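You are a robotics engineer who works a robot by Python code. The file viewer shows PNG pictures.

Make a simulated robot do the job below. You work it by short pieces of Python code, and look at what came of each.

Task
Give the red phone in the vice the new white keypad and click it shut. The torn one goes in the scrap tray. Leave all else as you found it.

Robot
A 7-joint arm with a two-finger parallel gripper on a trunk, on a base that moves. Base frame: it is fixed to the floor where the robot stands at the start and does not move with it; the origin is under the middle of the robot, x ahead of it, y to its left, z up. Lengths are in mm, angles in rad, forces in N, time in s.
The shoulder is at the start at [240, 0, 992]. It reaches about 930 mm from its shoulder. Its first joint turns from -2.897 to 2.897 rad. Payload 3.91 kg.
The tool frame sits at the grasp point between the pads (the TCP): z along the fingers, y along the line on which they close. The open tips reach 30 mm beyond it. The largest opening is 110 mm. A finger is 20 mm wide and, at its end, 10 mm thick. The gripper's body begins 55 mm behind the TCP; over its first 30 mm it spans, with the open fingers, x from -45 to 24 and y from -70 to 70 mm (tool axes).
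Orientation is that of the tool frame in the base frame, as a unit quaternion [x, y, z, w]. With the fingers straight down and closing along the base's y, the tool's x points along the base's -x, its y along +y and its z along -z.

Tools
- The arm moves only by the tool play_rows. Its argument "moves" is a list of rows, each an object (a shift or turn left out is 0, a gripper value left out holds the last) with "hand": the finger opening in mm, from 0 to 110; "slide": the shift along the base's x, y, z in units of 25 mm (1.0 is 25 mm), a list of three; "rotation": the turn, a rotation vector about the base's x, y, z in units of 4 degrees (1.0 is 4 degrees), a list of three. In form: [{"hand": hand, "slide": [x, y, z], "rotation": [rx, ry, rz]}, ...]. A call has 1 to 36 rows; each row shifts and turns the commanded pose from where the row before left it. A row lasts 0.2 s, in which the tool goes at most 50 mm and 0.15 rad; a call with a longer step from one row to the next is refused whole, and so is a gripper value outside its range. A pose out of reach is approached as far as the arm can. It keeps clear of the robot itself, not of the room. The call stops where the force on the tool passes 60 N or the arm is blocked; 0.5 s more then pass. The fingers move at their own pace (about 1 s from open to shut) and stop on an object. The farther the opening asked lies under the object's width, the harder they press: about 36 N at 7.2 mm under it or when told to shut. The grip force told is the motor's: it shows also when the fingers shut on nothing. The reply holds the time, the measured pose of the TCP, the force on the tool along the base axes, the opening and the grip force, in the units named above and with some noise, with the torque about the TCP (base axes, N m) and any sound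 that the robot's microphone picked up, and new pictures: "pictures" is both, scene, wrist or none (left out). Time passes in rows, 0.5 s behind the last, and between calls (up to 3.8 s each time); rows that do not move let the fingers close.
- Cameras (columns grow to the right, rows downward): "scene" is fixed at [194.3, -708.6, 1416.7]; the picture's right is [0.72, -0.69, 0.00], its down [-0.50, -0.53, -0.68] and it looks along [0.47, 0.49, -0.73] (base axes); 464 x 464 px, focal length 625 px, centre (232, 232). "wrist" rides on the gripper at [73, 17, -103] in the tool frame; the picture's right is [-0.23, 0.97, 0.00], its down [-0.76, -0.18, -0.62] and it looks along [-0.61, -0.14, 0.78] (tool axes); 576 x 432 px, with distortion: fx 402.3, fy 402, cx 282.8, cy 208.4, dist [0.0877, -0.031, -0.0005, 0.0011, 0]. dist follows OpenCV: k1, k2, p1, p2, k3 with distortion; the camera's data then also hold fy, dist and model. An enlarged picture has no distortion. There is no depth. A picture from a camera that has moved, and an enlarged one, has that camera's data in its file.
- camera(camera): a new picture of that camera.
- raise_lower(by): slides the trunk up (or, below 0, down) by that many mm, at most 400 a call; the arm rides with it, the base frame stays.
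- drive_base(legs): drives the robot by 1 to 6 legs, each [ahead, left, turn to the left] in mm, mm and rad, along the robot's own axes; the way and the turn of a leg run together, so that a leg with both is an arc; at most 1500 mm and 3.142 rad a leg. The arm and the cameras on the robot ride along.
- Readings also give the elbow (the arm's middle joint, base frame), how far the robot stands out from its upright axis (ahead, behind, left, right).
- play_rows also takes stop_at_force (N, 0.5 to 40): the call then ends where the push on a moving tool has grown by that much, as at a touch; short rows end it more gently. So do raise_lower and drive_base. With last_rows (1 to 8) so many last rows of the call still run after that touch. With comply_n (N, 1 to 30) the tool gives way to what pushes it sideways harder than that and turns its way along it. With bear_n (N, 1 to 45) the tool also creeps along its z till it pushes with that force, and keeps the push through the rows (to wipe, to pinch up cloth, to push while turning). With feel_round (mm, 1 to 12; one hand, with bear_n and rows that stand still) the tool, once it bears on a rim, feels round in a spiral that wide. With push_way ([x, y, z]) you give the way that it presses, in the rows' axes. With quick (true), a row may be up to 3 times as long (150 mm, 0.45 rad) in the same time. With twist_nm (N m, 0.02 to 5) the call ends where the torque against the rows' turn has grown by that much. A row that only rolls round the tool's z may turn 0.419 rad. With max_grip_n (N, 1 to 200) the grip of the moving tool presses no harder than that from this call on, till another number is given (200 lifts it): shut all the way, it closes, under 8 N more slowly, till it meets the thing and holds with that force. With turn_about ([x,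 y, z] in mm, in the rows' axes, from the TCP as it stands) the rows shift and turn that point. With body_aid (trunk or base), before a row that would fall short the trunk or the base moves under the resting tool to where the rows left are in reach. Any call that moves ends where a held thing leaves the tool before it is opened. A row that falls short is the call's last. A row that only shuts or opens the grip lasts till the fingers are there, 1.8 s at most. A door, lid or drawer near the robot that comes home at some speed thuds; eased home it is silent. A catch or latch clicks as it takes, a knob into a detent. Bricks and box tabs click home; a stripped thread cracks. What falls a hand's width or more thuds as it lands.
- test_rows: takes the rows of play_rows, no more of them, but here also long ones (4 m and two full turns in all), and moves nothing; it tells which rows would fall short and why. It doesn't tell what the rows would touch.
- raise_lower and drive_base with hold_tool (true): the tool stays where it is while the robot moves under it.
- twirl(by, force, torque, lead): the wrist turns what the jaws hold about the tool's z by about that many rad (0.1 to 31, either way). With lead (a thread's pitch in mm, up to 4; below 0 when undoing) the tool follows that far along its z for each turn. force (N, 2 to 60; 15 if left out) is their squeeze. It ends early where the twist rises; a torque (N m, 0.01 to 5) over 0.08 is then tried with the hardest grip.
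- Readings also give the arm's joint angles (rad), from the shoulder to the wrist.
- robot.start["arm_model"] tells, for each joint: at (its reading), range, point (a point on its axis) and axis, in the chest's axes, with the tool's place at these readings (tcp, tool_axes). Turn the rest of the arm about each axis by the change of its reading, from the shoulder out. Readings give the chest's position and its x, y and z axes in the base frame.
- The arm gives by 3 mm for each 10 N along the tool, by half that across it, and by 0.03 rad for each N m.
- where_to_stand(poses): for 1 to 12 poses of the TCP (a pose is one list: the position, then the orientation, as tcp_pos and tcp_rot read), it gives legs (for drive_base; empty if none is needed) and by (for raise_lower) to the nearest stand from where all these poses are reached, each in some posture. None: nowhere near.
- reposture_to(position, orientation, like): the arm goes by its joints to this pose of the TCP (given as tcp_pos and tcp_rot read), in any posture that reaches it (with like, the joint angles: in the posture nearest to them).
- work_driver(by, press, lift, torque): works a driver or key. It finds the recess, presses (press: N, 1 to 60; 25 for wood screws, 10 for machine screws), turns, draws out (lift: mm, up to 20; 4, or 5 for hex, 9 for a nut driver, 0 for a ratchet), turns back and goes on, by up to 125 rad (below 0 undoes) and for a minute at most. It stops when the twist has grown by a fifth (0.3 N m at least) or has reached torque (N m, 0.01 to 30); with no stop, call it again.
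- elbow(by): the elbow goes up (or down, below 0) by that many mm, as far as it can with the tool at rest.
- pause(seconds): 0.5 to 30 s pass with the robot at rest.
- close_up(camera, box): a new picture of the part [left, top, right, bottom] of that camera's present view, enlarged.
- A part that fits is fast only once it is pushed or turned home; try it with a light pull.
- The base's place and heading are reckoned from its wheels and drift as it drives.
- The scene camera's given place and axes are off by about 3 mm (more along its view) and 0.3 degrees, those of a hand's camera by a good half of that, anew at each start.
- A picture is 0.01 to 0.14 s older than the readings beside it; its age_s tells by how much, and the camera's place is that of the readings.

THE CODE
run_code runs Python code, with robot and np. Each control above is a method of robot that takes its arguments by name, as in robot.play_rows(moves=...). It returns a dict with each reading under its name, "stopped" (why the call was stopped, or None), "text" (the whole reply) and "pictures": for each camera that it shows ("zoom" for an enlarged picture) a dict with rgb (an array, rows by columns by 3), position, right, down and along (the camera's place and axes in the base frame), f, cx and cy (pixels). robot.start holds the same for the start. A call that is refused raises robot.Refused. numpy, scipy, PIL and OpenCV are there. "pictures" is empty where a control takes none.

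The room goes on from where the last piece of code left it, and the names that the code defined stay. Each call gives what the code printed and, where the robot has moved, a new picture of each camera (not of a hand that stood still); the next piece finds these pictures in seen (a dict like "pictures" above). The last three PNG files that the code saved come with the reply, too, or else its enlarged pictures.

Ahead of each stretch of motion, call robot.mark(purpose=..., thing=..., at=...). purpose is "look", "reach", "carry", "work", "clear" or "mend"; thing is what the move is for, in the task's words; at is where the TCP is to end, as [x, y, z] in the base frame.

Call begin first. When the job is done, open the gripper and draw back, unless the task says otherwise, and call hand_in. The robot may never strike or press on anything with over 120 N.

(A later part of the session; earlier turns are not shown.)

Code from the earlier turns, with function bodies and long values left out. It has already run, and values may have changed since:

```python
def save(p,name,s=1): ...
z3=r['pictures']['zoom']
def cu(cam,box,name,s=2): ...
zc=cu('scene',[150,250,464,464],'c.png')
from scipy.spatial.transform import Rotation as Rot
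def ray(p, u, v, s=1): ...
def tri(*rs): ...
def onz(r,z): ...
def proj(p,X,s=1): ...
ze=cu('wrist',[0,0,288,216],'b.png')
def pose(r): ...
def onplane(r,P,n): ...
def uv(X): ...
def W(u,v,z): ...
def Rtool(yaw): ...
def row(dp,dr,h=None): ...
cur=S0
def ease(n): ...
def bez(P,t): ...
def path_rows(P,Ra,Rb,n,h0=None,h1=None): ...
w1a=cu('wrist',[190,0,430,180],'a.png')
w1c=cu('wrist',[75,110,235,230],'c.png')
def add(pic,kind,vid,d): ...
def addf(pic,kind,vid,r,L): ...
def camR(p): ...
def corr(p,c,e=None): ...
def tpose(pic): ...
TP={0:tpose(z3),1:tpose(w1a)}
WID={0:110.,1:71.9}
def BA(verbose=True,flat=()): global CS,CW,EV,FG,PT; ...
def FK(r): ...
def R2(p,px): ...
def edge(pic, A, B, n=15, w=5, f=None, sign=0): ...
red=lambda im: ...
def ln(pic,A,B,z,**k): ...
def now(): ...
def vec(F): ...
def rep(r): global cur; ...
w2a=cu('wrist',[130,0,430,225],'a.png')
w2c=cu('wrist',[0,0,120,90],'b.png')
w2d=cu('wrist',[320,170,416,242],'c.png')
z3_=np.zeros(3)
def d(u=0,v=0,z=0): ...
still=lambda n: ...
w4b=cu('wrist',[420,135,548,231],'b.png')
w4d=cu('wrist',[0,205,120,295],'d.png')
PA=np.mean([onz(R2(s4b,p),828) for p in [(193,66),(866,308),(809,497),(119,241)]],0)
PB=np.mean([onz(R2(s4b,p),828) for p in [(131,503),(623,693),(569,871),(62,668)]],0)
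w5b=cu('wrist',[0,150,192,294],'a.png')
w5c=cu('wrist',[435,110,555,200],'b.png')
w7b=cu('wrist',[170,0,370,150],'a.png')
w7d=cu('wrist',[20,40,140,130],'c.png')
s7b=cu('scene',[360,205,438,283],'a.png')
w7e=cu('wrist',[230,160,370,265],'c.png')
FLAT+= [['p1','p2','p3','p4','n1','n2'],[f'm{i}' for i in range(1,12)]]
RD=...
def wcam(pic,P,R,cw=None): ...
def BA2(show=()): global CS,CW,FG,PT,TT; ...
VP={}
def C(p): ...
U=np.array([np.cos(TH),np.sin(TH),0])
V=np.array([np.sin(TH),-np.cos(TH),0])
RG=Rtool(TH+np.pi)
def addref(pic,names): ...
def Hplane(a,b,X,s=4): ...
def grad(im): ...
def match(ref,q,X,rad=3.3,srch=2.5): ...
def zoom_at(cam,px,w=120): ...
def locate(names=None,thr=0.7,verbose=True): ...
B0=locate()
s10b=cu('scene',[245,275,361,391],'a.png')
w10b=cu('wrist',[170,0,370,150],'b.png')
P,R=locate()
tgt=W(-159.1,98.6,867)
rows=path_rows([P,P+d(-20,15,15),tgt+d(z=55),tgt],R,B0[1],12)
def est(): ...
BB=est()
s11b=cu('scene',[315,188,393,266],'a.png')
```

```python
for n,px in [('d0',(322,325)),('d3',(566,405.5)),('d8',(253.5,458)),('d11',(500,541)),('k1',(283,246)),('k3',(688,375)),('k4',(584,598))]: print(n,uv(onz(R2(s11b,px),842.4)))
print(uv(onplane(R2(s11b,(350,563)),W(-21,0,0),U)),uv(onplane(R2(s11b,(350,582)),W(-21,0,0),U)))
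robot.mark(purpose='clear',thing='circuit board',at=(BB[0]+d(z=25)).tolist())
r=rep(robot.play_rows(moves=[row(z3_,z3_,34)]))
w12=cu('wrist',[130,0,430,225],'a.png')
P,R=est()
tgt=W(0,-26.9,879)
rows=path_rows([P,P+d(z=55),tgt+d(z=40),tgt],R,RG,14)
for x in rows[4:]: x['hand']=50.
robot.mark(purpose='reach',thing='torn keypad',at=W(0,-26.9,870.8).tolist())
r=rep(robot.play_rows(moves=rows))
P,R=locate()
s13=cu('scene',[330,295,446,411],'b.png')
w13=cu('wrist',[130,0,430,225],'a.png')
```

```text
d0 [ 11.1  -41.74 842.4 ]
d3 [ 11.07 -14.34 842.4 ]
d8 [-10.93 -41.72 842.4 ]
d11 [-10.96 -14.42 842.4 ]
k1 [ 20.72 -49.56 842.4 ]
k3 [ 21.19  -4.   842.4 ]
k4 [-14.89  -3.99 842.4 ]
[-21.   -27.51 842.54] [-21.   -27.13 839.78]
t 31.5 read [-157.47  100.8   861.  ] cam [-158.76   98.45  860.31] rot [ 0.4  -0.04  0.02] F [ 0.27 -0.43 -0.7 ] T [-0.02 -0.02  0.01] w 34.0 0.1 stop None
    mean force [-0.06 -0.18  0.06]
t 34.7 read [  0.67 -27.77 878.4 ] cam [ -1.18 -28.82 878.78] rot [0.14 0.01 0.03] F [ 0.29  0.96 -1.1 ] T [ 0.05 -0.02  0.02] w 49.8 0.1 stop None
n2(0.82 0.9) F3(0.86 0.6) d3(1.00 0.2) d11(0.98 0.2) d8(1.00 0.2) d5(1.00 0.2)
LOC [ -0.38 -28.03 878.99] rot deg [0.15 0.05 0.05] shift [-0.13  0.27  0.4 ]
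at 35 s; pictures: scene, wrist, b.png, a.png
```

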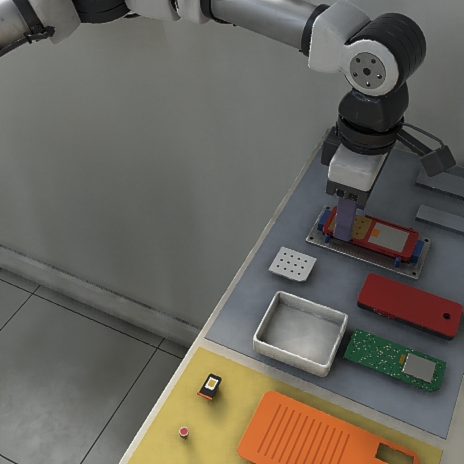

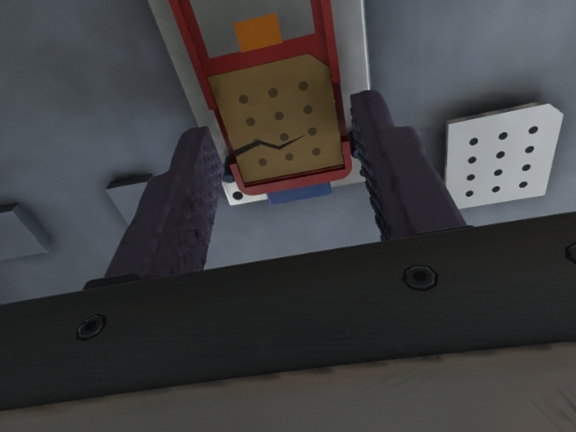

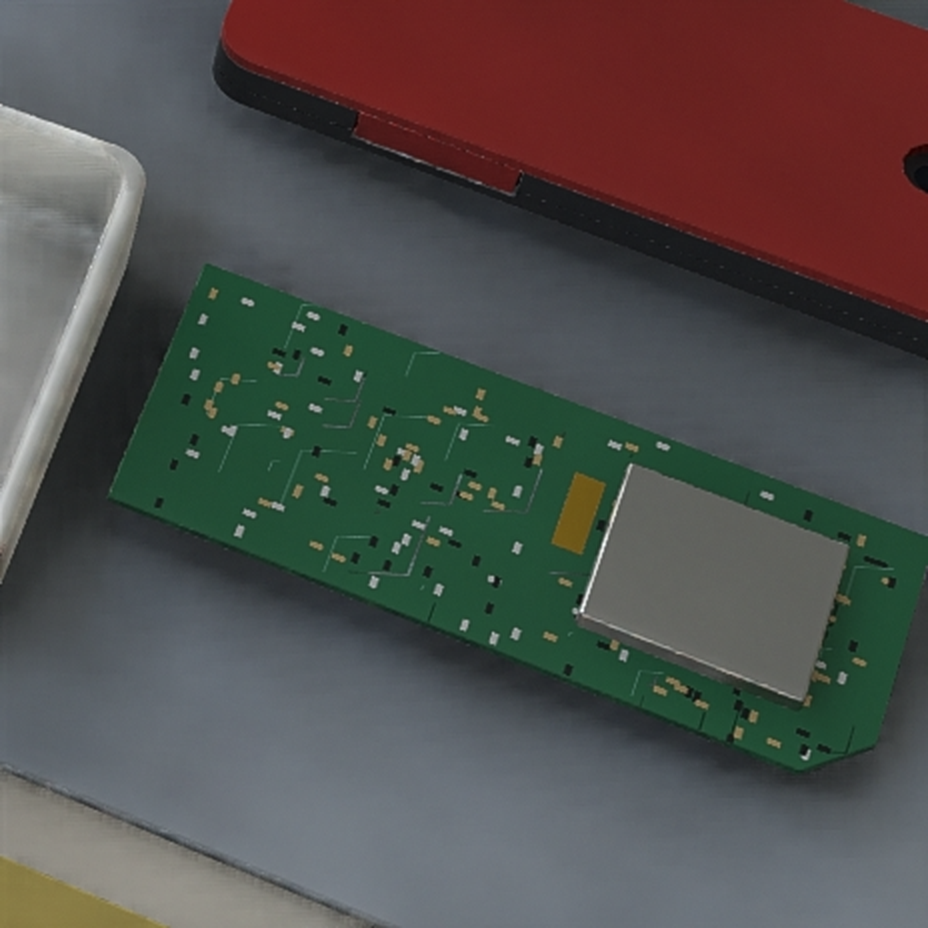

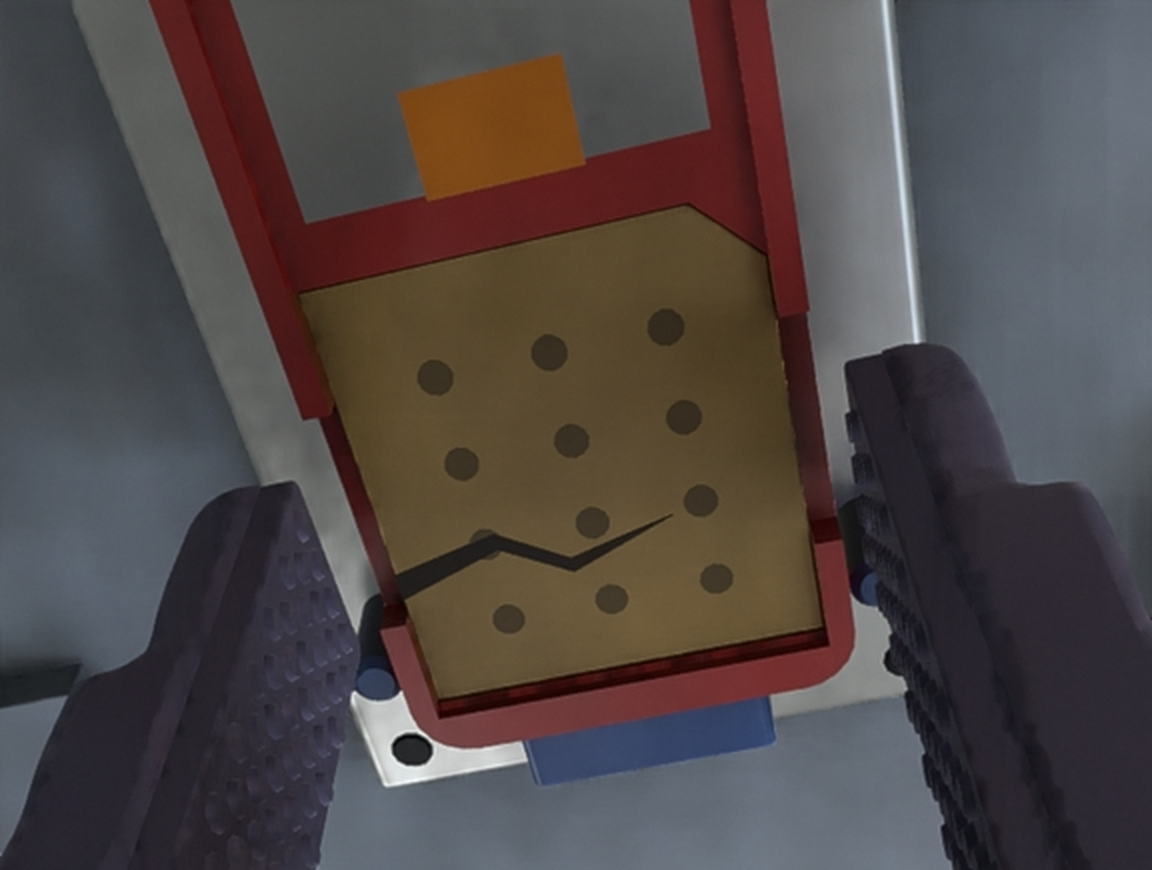

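```python
V13=cur
w13b=cu('wrist',[180,0,360,135],'a.png')
w13c=cu('wrist',[205,100,365,220],'b.png')
w13d=cu('wrist',[416,95,576,215],'c.png')
w13e=cu('wrist',[0,160,160,280],'d.png')
save(w13b,'a.png',2);save(w13c,'b.png',2);save(w13d,'c.png',2)
```

```text
at 35 s; pictures: a.png, b.png, c.png
```

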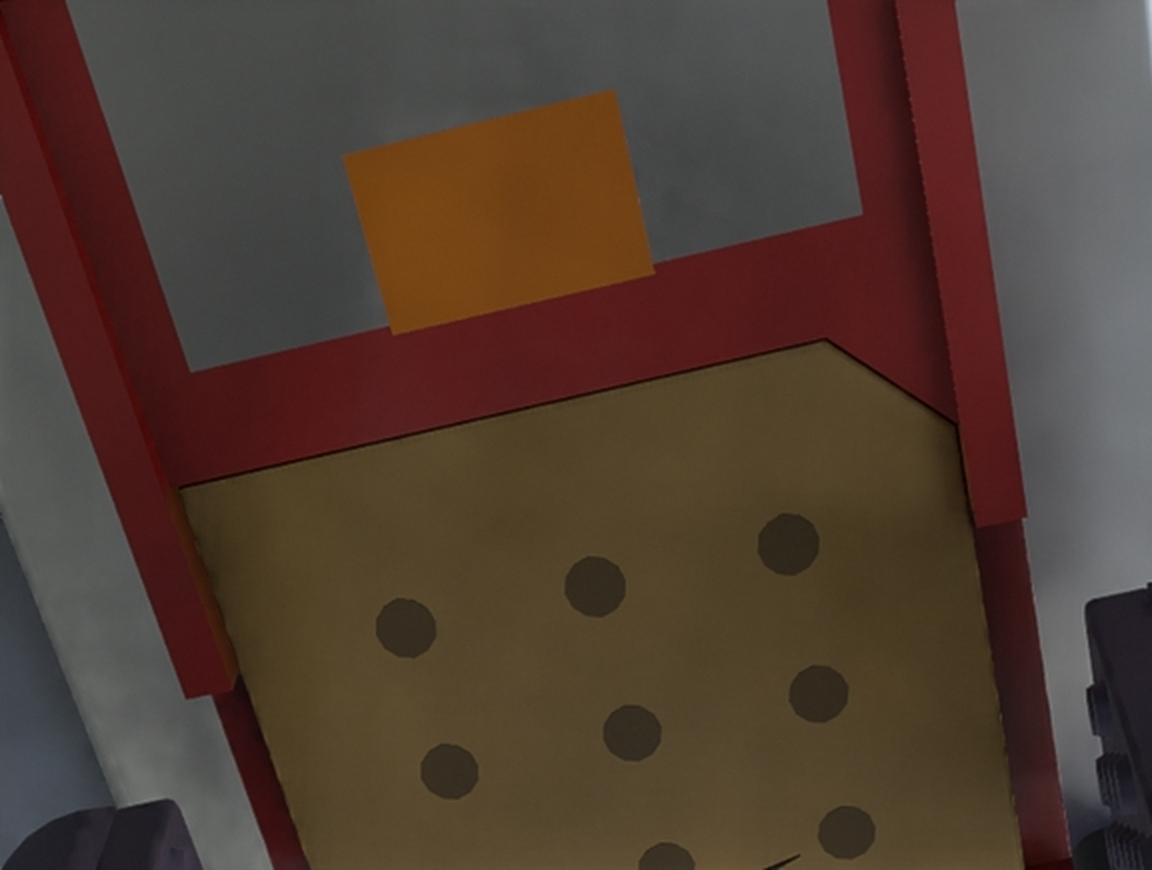

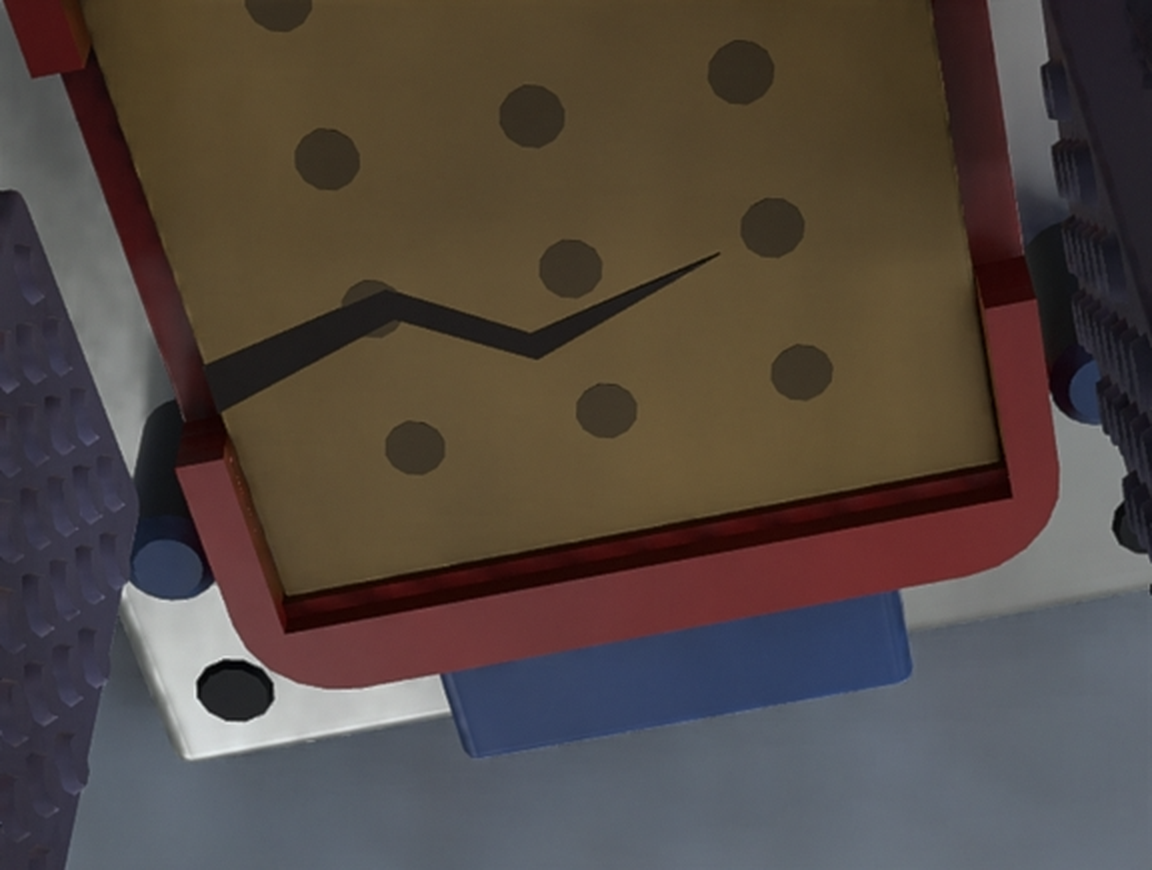

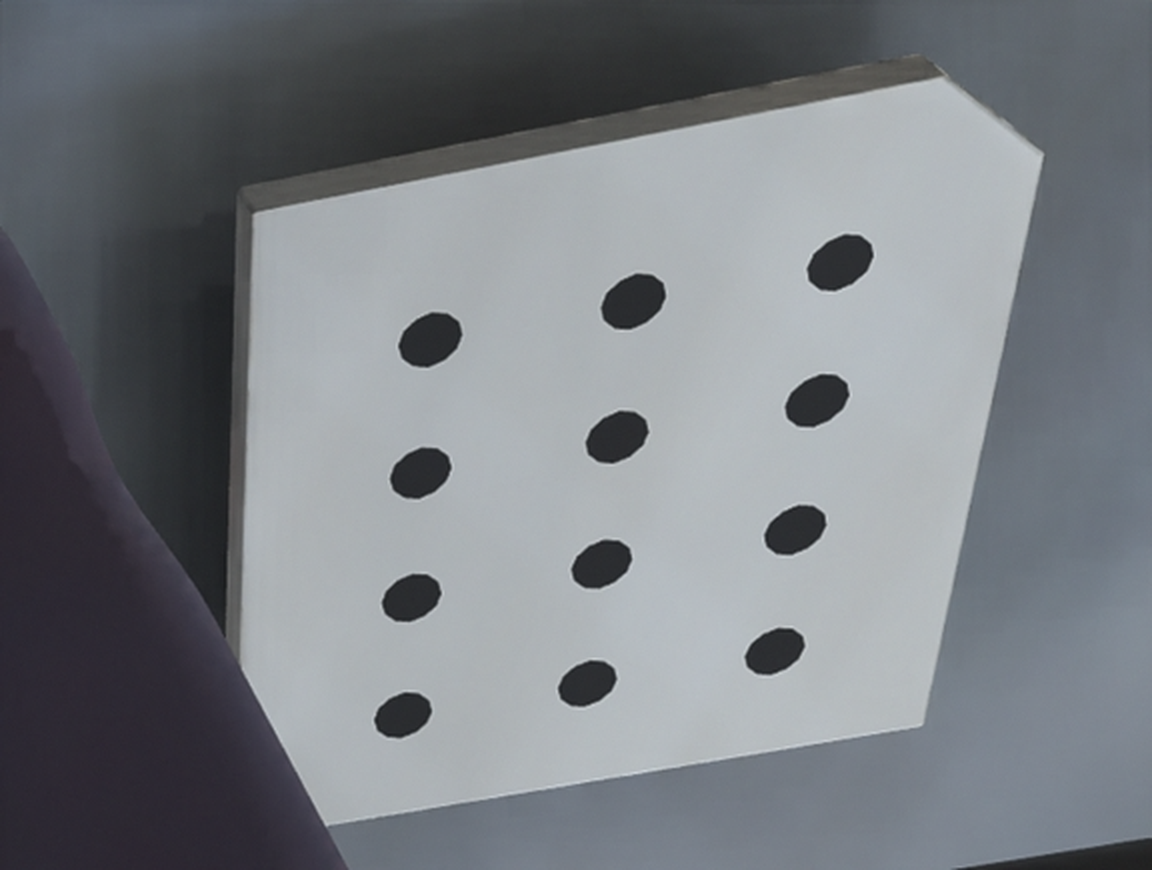

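```python
TP[13]=tpose(w13b);RD[13]=pose(V13);WID[13]=49.8
add(w13b,'w',13,{'o1':(342,156),'o2':(615,90),'o3':(656,274),'o4':(393,336),'g1':(190,372),'g2':(862,214),'n2':(186,699),'n4':(1027,517),'y3':(406.5,628),'y7':(595,586.5),'y11':(788.5,544),'y2':(449.5,771),'y6':(632,733),'y10':(818.5,693.5)})
add(w13c,'w',13,{'y0':(415,447.5),'y4':(606.5,410.5),'y8':(801.5,372),'y5':(570.5,268.5),'y9':(772.5,227.5),'n1':(177,468),'n3':(1034,299),'p4':(286,633),'p5':(1012,497),'h2':(235.5,690),'pin3':(168,568)})
add(w13d,'w',13,{'d3':(430.5,339.5),'d2':(421,473),'d1':(411.5,597.5),'d0':(403,715),'d7':(633.5,301),'d6':(617,437),'d5':(601.5,564),'d4':(587.5,683.5),'d11':(840.5,262.5),'d10':(817,400.5),'d9':(795.5,530),'d8':(775,651),'k3':(253,212),'k4':(944,76),'k5':(1045,155),'k2':(924,726)})
add(s11b,'s',None,{'y0':(322,325),'y3':(566,405.5),'y8':(253.5,458),'y11':(500,541),'y2':(484,378.5),'y4':(288,391.5),'y5':(369,418),'y6':(451,445.5),'y7':(533,472.5),'y9':(335,485.5),'y10':(417.5,513.5),'o1':(780,504),'o2':(740,591),'o3':(658,564),'o4':(698,476),'g1':(734,410),'g2':(631,635),'p5':(138,482)})
add(s7b,'s',None,{'C4':(664,143)})
addf(w13b,'w',13,V13,[(1,-1,(175,797)),(1,1,(1084,602))])
FLAT+=[[f'y{i}' for i in range(12)],['o1','o2','o3','o4','g1','g2']];FLAT[5].append('p5')
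BA2(['p1','p2','p3','p4','p5','n1','n2','o1','o2','g1','g2','y0','y3','y8','y11','k1','k2','k3','k4','k5','d0','d3','d8','d11','B1','cam','m1'])
for v,p in [(0,z3),(1,w1a),(2,w2a),(4,w4b),(5,w5b),(7,w7b),(13,w13b)]: VP[tuple(np.round(p['position'],1))]=TT[v]
PT['pin4']=onz(R2(w7b,(158,425)),PT['pin2'][2]);PT['n4']=onz(R2(w13b,(1027,517)),PT['n2'][2]);PT['n3']=onz(R2(w13c,(1034,299)),PT['n2'][2])
print(uv(PT['n3']),uv(PT['n4']),vec(np.degrees((TT[13][1]*RG.inv()).as_rotvec())))
print('notch floor',uv(onplane(R2(w13c,(1000,261)),PT['n3'],V)),uv(onplane(R2(w13c,(204,419)),PT['n1'],V)))
print('new keypad lower edge',uv(onplane(R2(w13d,(920,53)),PT['k4'],V)))
```

```text
finger w 1 -1 -1 [0.78 4.22]
screw [-0.03 -0.35]
screw [0.23 0.76]
screw [ 0.17 -0.24]
screw [-0.47 -0.18]
cost 62.298979310728214 397 CS [-3.4  -1.68  4.47 -1.39  0.7  -0.24] CW [-0.64  2.53  2.63 -2.42  0.06 -3.66] FG [  9.79   0.78  30.01   5.52  16.3  -48.54]
0 true [-152.68 -249.15 1070.96] cam-true [0.2  0.16 0.73] [ 0.04 -0.56 -0.54] read-true [-0.09  0.12 -0.16] [-0.69  1.41 -0.64]
1 true [  4.76   6.53 959.91] cam-true [ 0.91 -1.47 -0.4 ] [-0.48  1.07  0.47] read-true [-0.36  0.34 -0.31] [ 0.04 -2.02  0.42]
2 true [  0.34   2.42 876.7 ] cam-true [ 0.29 -0.8  -0.56] [-0.7   0.91 -0.73] read-true [-0.84  0.4   0.5 ] [ 0.56 -1.14  0.87]
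4 true [ -0.08   2.99 895.91] cam-true [ 0.06 -0.32  0.12] [-0.71  1.04 -1.  ] read-true [-1.    0.25  0.19] [ 0.75 -0.95  1.22]
5 true [-84.65  75.87 860.34] cam-true [-0.5  -0.22 -0.43] [ 0.03  0.8  -1.09] read-true [0.56 0.86 0.96] [ 0.33 -0.98  0.96]
7 true [  1.08  19.85 883.73] cam-true [ 0.72 -0.68  0.41] [-1.87  2.24 -0.32] read-true [ 0.17  0.45 -0.13] [ 1.08  0.28 -0.04]
13 true [ -0.34 -28.08 878.82] cam-true [-0.83 -0.74 -0.05] [-0.99 -0.13 -1.03] read-true [ 1.02  0.31 -0.42] [ 1.53 -3.67  0.16]
p1 [ 21.18  51.12 844.02]
p2 [-13.05  51.11 844.07]
p3 [-21.15  43.11 844.06]
p4 [ 21.21 -51.23 844.09]
p5 [-21.08 -51.24 844.02]
n1 [ 24.01 -38.97 844.01]
n2 [ 24.08 -15.01 843.98]
o1 [  7.13  10.43 842.4 ]
o2 [ -6.95  10.37 842.43]
g1 [ 18.17   1.92 842.43]
g2 [-17.87   1.9  842.43]
y0 [ 11.12 -41.76 842.2 ]
y3 [ 11.08 -14.44 842.21]
y8 [-10.86 -41.76 842.2 ]
y11 [-10.89 -14.45 842.2 ]
k1 [-63.89 -92.75 832.71]
k2 [-105.78  -93.1   832.73]
k3 [-63.86 -47.16 832.7 ]
k4 [-99.73 -47.11 832.7 ]
k5 [-105.79  -53.12  832.72]
d0 [-73.83 -84.78 832.94]
d3 [-73.84 -57.49 832.93]
d8 [-95.81 -84.8  832.93]
d11 [-95.81 -57.49 832.94]
B1 [-145.21   40.43  828.4 ]
cam [  0.05  41.88 854.21]
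m1 [ -5.22  44.69 843.79]
[-23.8  -38.99 843.98] [-23.85 -15.1  843.98] [0.19 0.01 0.08]
notch floor [-22.53 -38.99 839.32] [ 22.9  -38.97 839.32]
new keypad lower edge [-99.8  -47.11 829.86]
at 35 s; pictures: none, as the robot has not moved
```

```python
REF={}
addref(w7b,['pin2','pin4','p1','p2','p3']);addref(w7e,['pin3','n1','n2']);addref(w7d,['C1','C4']);addref(w2c,['C1','C4'])
addref(w4d,['F2','F3']);addref(w5b,['h4']);addref(w5c,['B1','B4']);addref(w2d,['h1','pin1']);addref(w1c,['E3','E1'])
addref(w13d,['d3','d11','d8','d0']);addref(w13b,['o1','o2','o3','o4','g1','g2','n2','n4']);addref(w13c,['n1','n3','p4','p5','h2','pin3']);addref(w13e,['F3'])
P,R=TT[13]
tgt=W(0.1,-27,870.3)
robot.mark(purpose='reach',thing='torn keypad',at=tgt.tolist())
r=rep(robot.play_rows(moves=path_rows([P,tgt+d(z=5),tgt],R,RG,4),stop_at_force=4))
P,R=locate()
w14=cu('wrist',[130,0,430,225],'a.png')
s14=cu('scene',[308,188,386,266],'b.png')
```

```text
t 35.9 read [ -0.74 -26.27 870.7 ] cam [  0.9  -27.51 869.2 ] rot [-0.38  0.25 -0.02] F [-0.11  0.6   0.1 ] T [-0.02  0.    0.03] w 49.8 0.0 stop None
pin3(0.74 0.4) n2(0.74 0.7) F3(0.98 0.5) d3(0.99 0.1) d11(0.99 0.4) d8(0.99 0.1) d0(0.98 0.2) o1(0.98 0.5) o2(0.99 0.3) o3(0.99 0.4) o4(0.99 0.3) g1(0.99 0.1) g2(0.97 0.2) n4(0.74 1.1) n3(0.81 0.3) p4(0.71 0.2) p5(0.95 0.2) h2(0.90 0.6)
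LOC [  0.35 -26.77 870.02] rot deg [-0.32  0.21  0.1 ] shift [0.26 0.12 0.07]
at 36 s; pictures: scene, wrist, a.png, b.png
```

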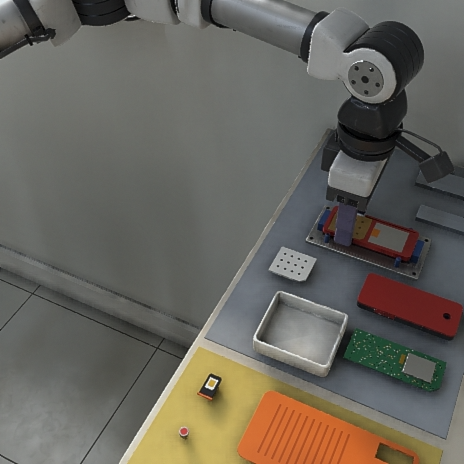

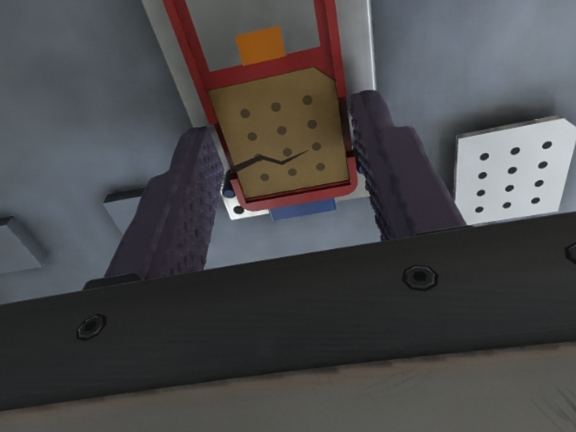

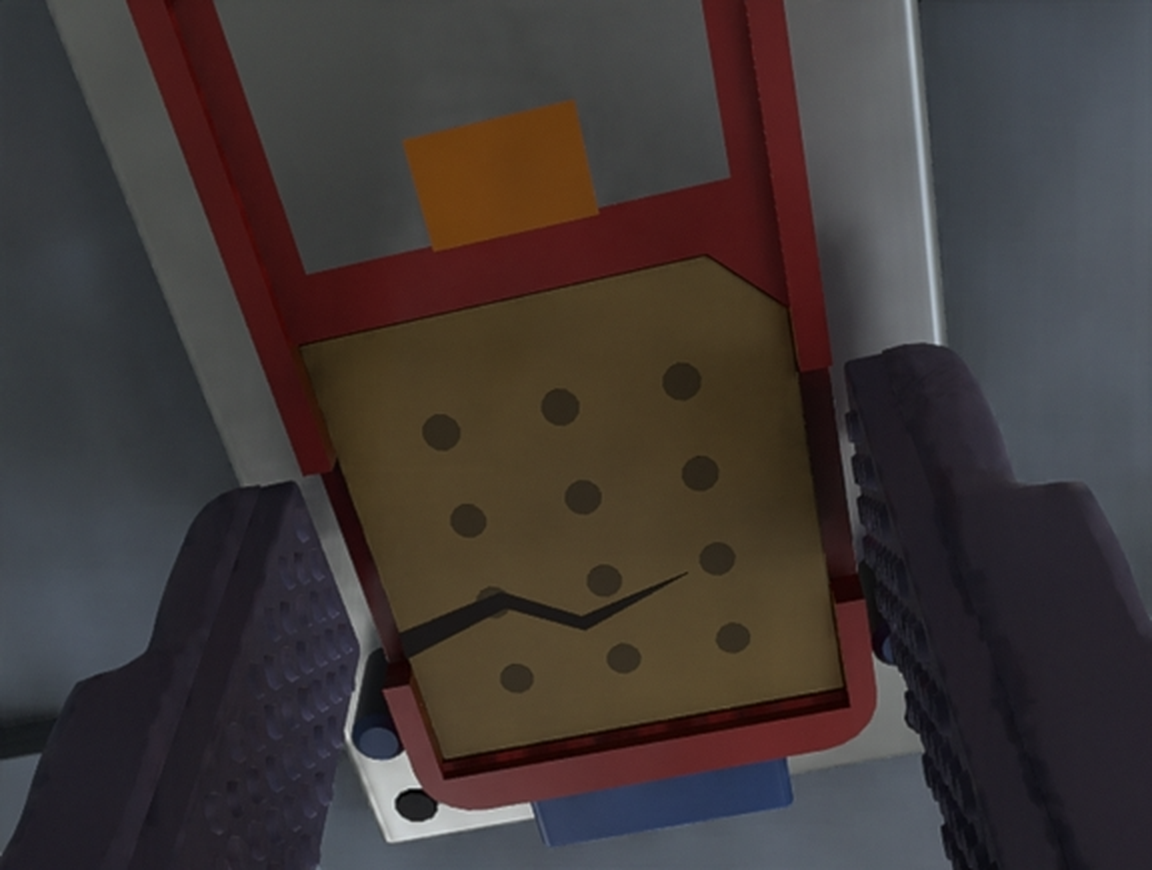

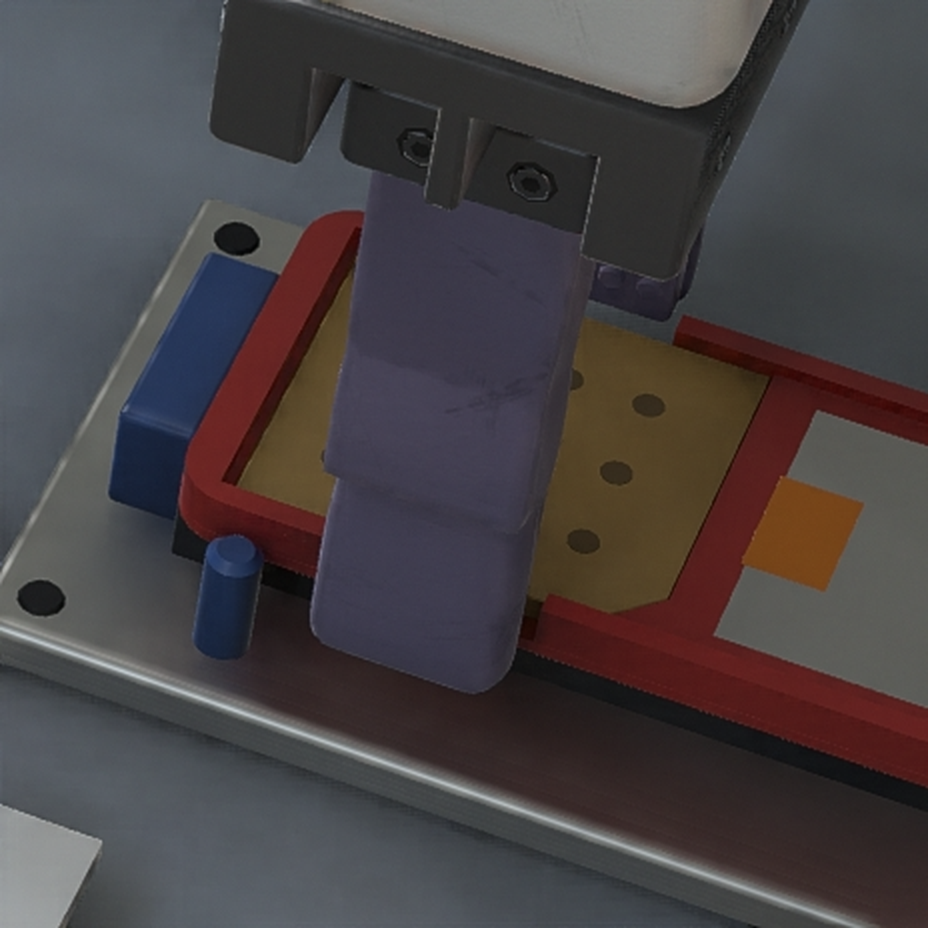

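```python
r=rep(robot.play_rows(moves=[row(z3_,z3_,32)]+still(2),max_grip_n=16))
if 38<r['grip_width']<43:
    w15=cu('wrist',[130,0,430,225],'a.png',1)
    robot.mark(purpose='carry',thing='torn keypad',at=W(-172,-24,859).tolist())
    r=rep(robot.play_rows(moves=[row(d(z=x),z3_) for x in (1.5,2.5,3,4,4)],stop_at_force=12))
w16=cu('wrist',[130,0,430,225],'b.png')
s16=cu('scene',[308,188,386,266],'c.png')
```

```text
t 37.5 read [ -1.06 -25.96 870.7 ] cam [  0.29 -27.19 869.82] rot [-0.57 -0.21  0.05] F [ 0.39 -0.18  1.3 ] T [-0.    0.01  0.03] w 41.3 13.7 stop None
    mean force [0.18 0.08 0.14]
t 38.9 read [ -0.52 -25.98 885.2 ] cam [  0.92 -28.66 884.42] rot [-0.47 -0.27  0.17] F [-0.37  0.72  0.4 ] T [ 0.01 -0.03  0.03] w 41.3 13.2 stop None
at 39 s; pictures: scene, wrist, a.png, b.png, c.png
```

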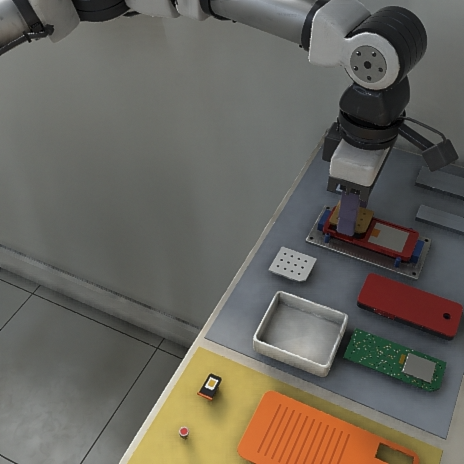

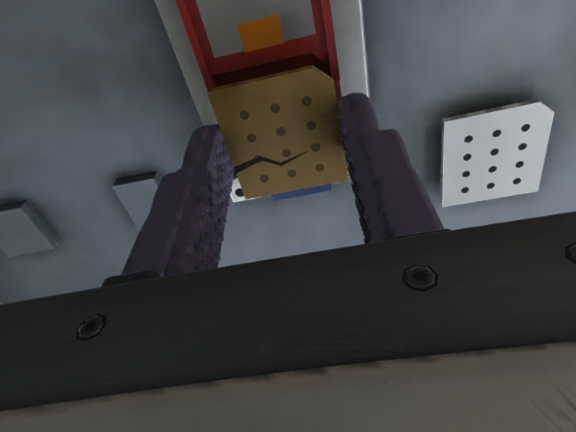

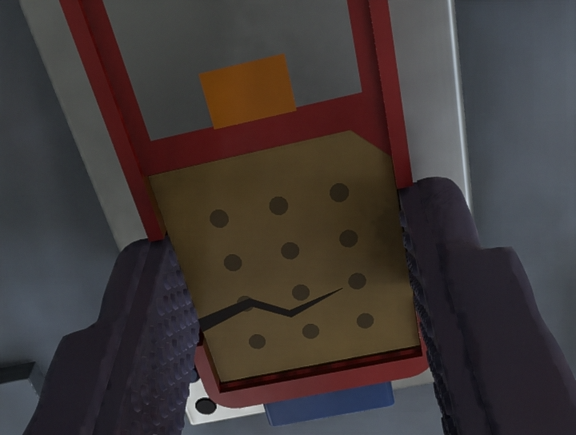

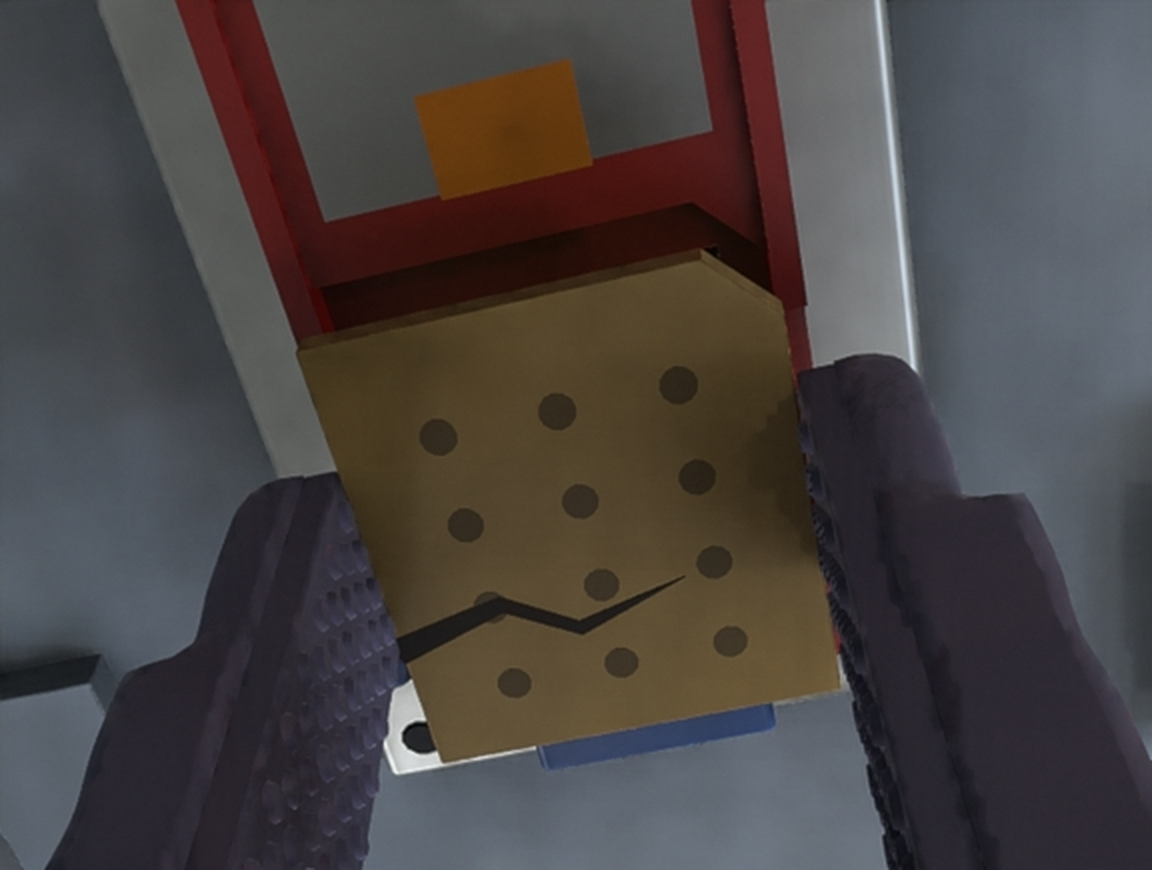

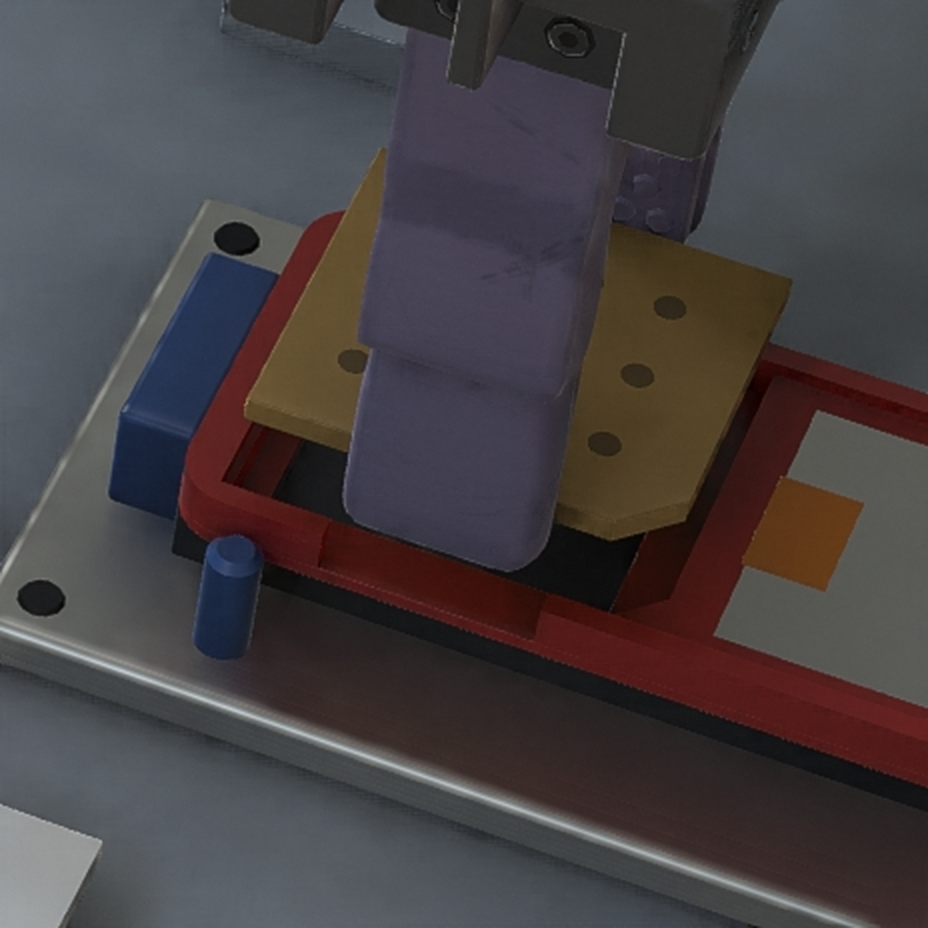

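```python
P,R=est()
tgt=W(-172.6,-24,882)
rows=path_rows([P,P+d(-25,0,18),tgt+d(10,0,30),tgt],R,RG,10)
print(robot.test_rows(moves=rows)['text'])
r=rep(robot.play_rows(moves=rows))
P,R=locate(['d0','d3','d8','d11','h1','pin1'])
w17=cu('wrist',[110,0,450,255],'a.png')
s17=cu('scene',[245,255,365,375],'b.png')
s17b=cu('scene',[315,188,393,266],'c.png')
```

```text
every row is in reach
t 41.3 read [-173.34  -21.89  882.1 ] cam [-171.98  -24.59  881.22] rot [0.06 0.15 0.06] F [-0.04  0.41 -0.7 ] T [-0.04 -0.    0.02] w 41.3 13.2 stop None
d3(0.98 0.2) d11(0.84 0.3) h1(0.86 0.5)
LOC [-172.62  -22.49  882.01] rot deg [0.08 0.07 0.12] shift [0.04 0.75 0.35]
at 41 s; pictures: scene, wrist, a.png, b.png, c.png
```

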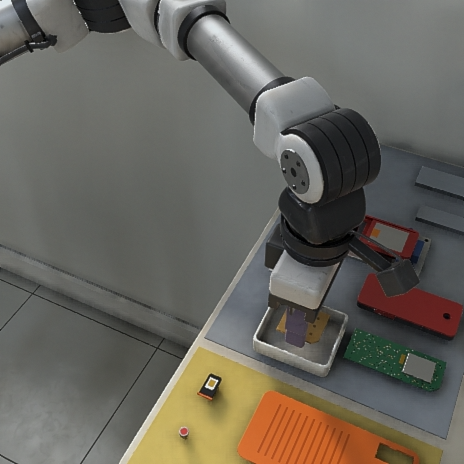

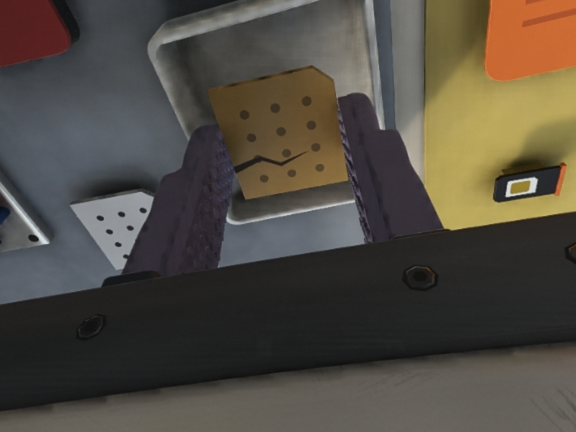

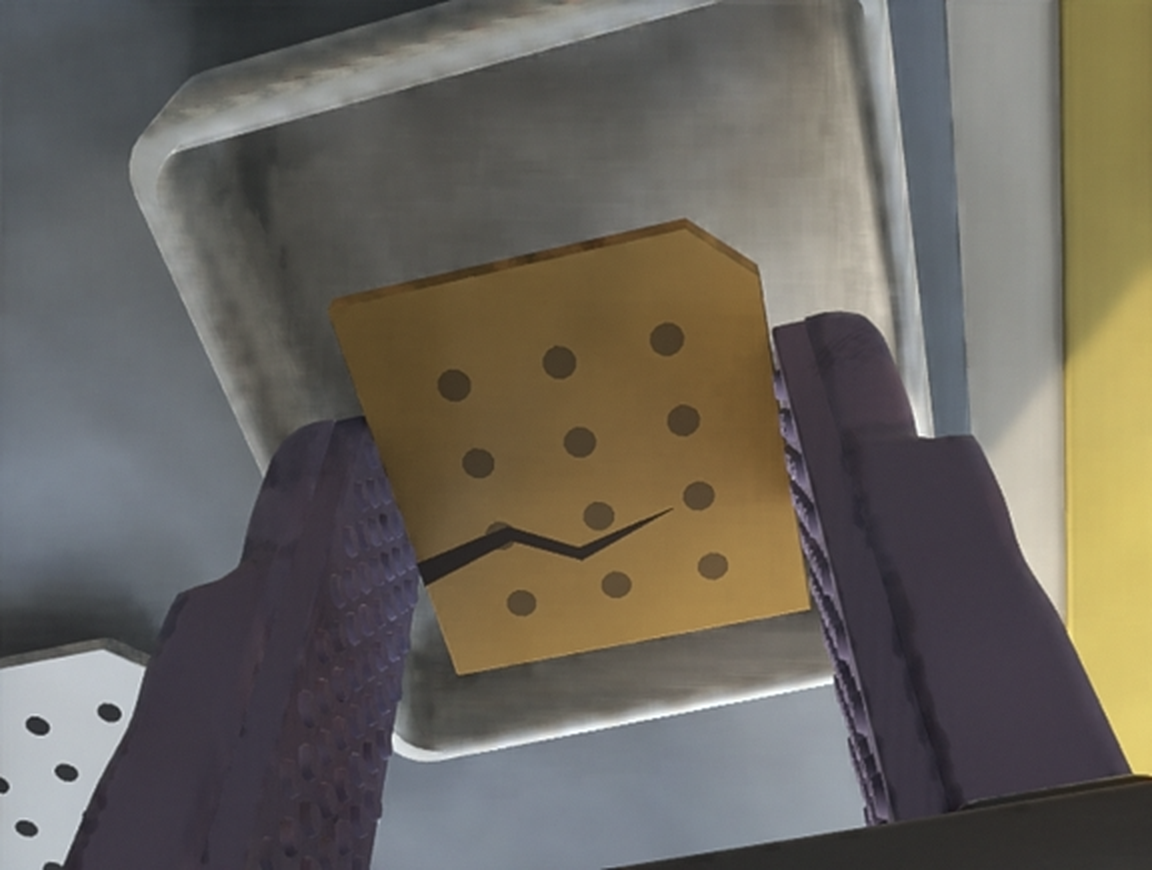

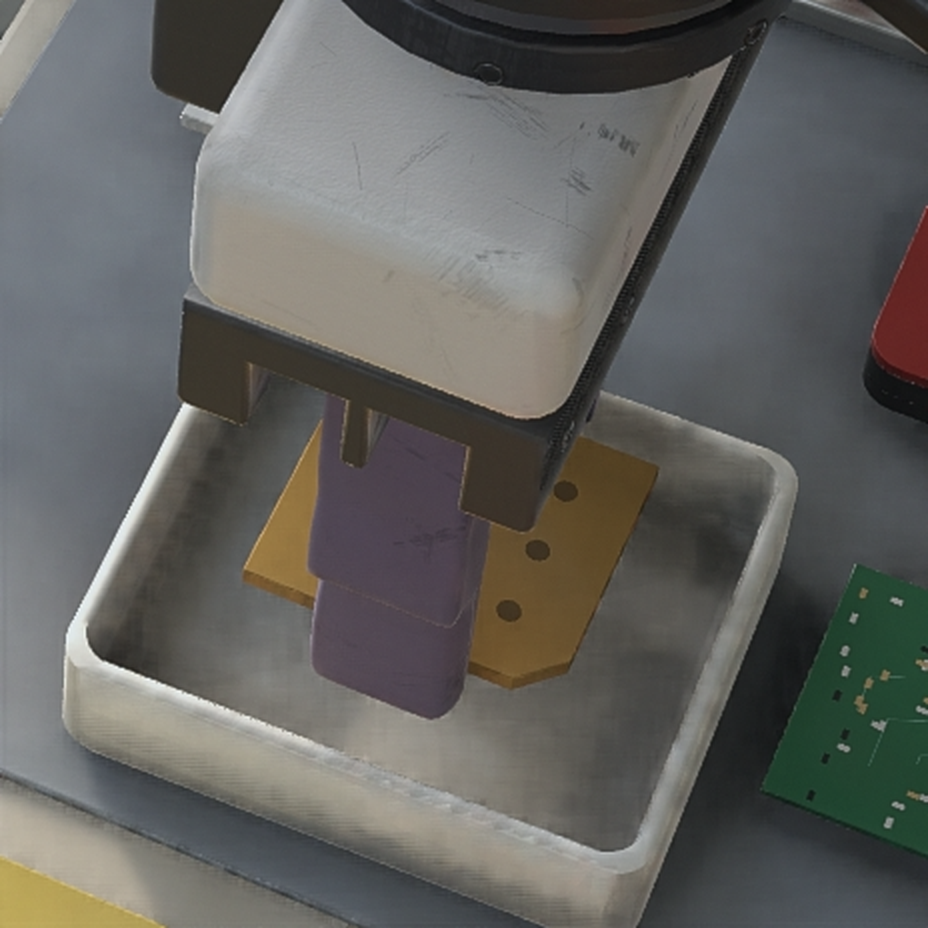

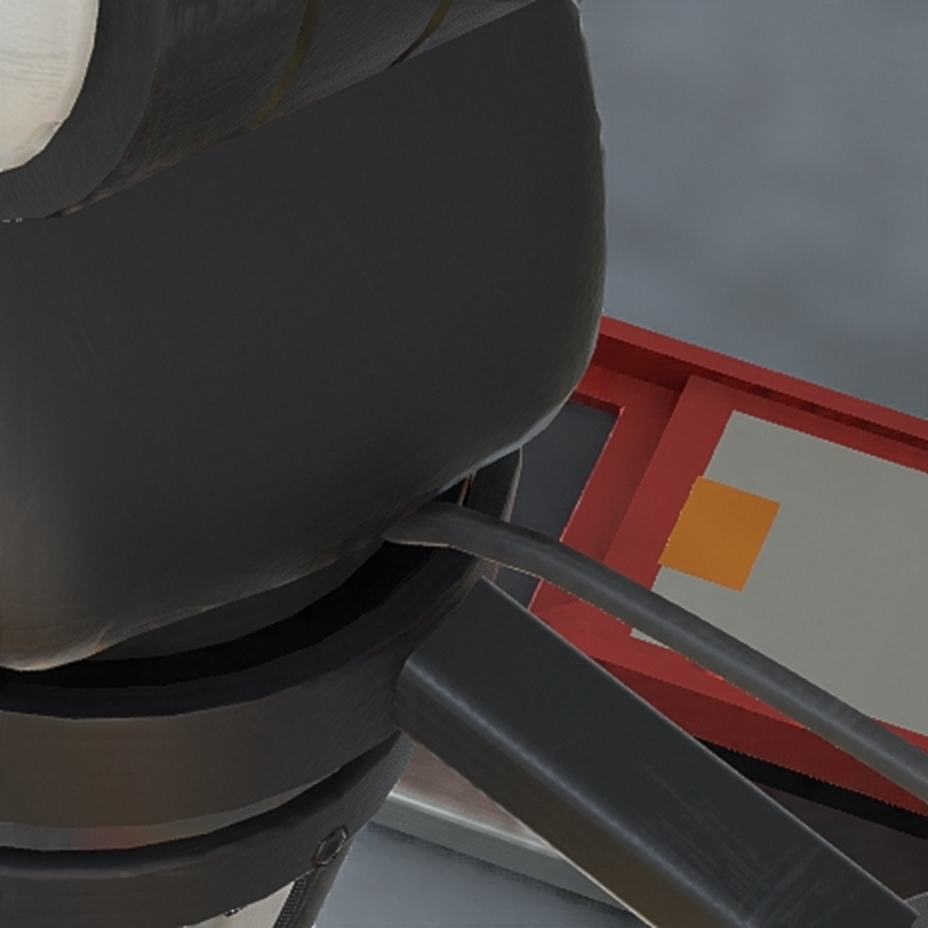

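```python
for z in (842,844,846):
    print(z,ln(w17,(140,205),(255,460),z),ln(w17,(890,20),(929,410),z),ln(w17,(450,759),(820,689),z),ln(w17,(210,139),(690,8),z),ln(s10b,(330,139),(780,297),z),ln(s10b,(130,534),(600,714),z),sep='\n  ')
# finger step height, from the side view
print(R.inv().apply(onplane(R2(s17,(385,602)),P+R.apply([0,20.65+15,0]),R.apply([0,1,0]))-P))
print(R.inv().apply(onplane(R2(w17,(180,594)),P+R.apply([10,0,0]),R.apply([1,0,0]))-P),R.inv().apply(onplane(R2(w17,(240,568)),P+R.apply([9,0,0]),R.apply([1,0,0]))-P))
```

```text
842
  u=-133.55 at v=-4.5 slope 1.57 deg rms 0.01
  u=-209.95 at v=-9.1 slope 1.59 deg rms 0.01
  v=-68.20 at u=-168.7 slope 1.55 deg rms 0.02
  v=14.94 at u=-167.5 slope 1.57 deg rms 0.01
  u=-134.19 at v=-24.4 slope 1.59 deg rms 0.04
  u=-207.18 at v=-23.3 slope 1.55 deg rms 0.02
844
  u=-134.33 at v=-3.8 slope 1.57 deg rms 0.01
  u=-209.65 at v=-8.3 slope 1.59 deg rms 0.01
  v=-66.58 at u=-169.0 slope 1.55 deg rms 0.02
  v=15.40 at u=-167.8 slope 1.57 deg rms 0.01
  u=-135.67 at v=-24.1 slope 1.59 deg rms 0.04
  u=-208.41 at v=-22.9 slope 1.55 deg rms 0.02
846
  u=-135.10 at v=-3.0 slope 1.57 deg rms 0.01
  u=-209.35 at v=-7.5 slope 1.59 deg rms 0.01
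  v=-64.95 at u=-169.3 slope 1.55 deg rms 0.02
  v=15.86 at u=-168.1 slope 1.57 deg rms 0.01
  u=-137.14 at v=-23.7 slope 1.59 deg rms 0.04
  u=-209.63 at v=-22.5 slope 1.55 deg rms 0.02
[ 1.24 35.65 -0.22]
[ 10.   -34.94   0.57] [  9.   -30.5    4.79]
at 41 s; pictures: none, as the robot has not moved
```

```python
tgt=W(-172.2,-24,862)
robot.mark(purpose='carry',thing='torn keypad',at=W(-172.2,-24,857).tolist())
r=rep(robot.play_rows(moves=[row((tgt-P)/4,z3_) for _ in range(4)]+[row(d(z=-1.5),z3_) for _ in range(7)],stop_at_force=2.5))
w18=cu('wrist',[110,0,450,255],'a.png')
```

```text
t 43.7 read [-173.22  -23.66  858.8 ] cam [-170.51  -25.58  857.01] rot [-0.02  0.09 -0.01] F [ 1.22 -0.4  -0.9 ] T [0.02 0.02 0.01] w 41.3 13.1 stop stopped in row 10: the force on the tool changed by as much as was asked; the commanded pose now lies on the row's line, as far along as the tool got
    stopped in row 10 the force on the tool changed by as much as was asked; the commanded pose now lies on the row's line, as far along as the tool got
at 44 s; pictures: scene, wrist, a.png
```

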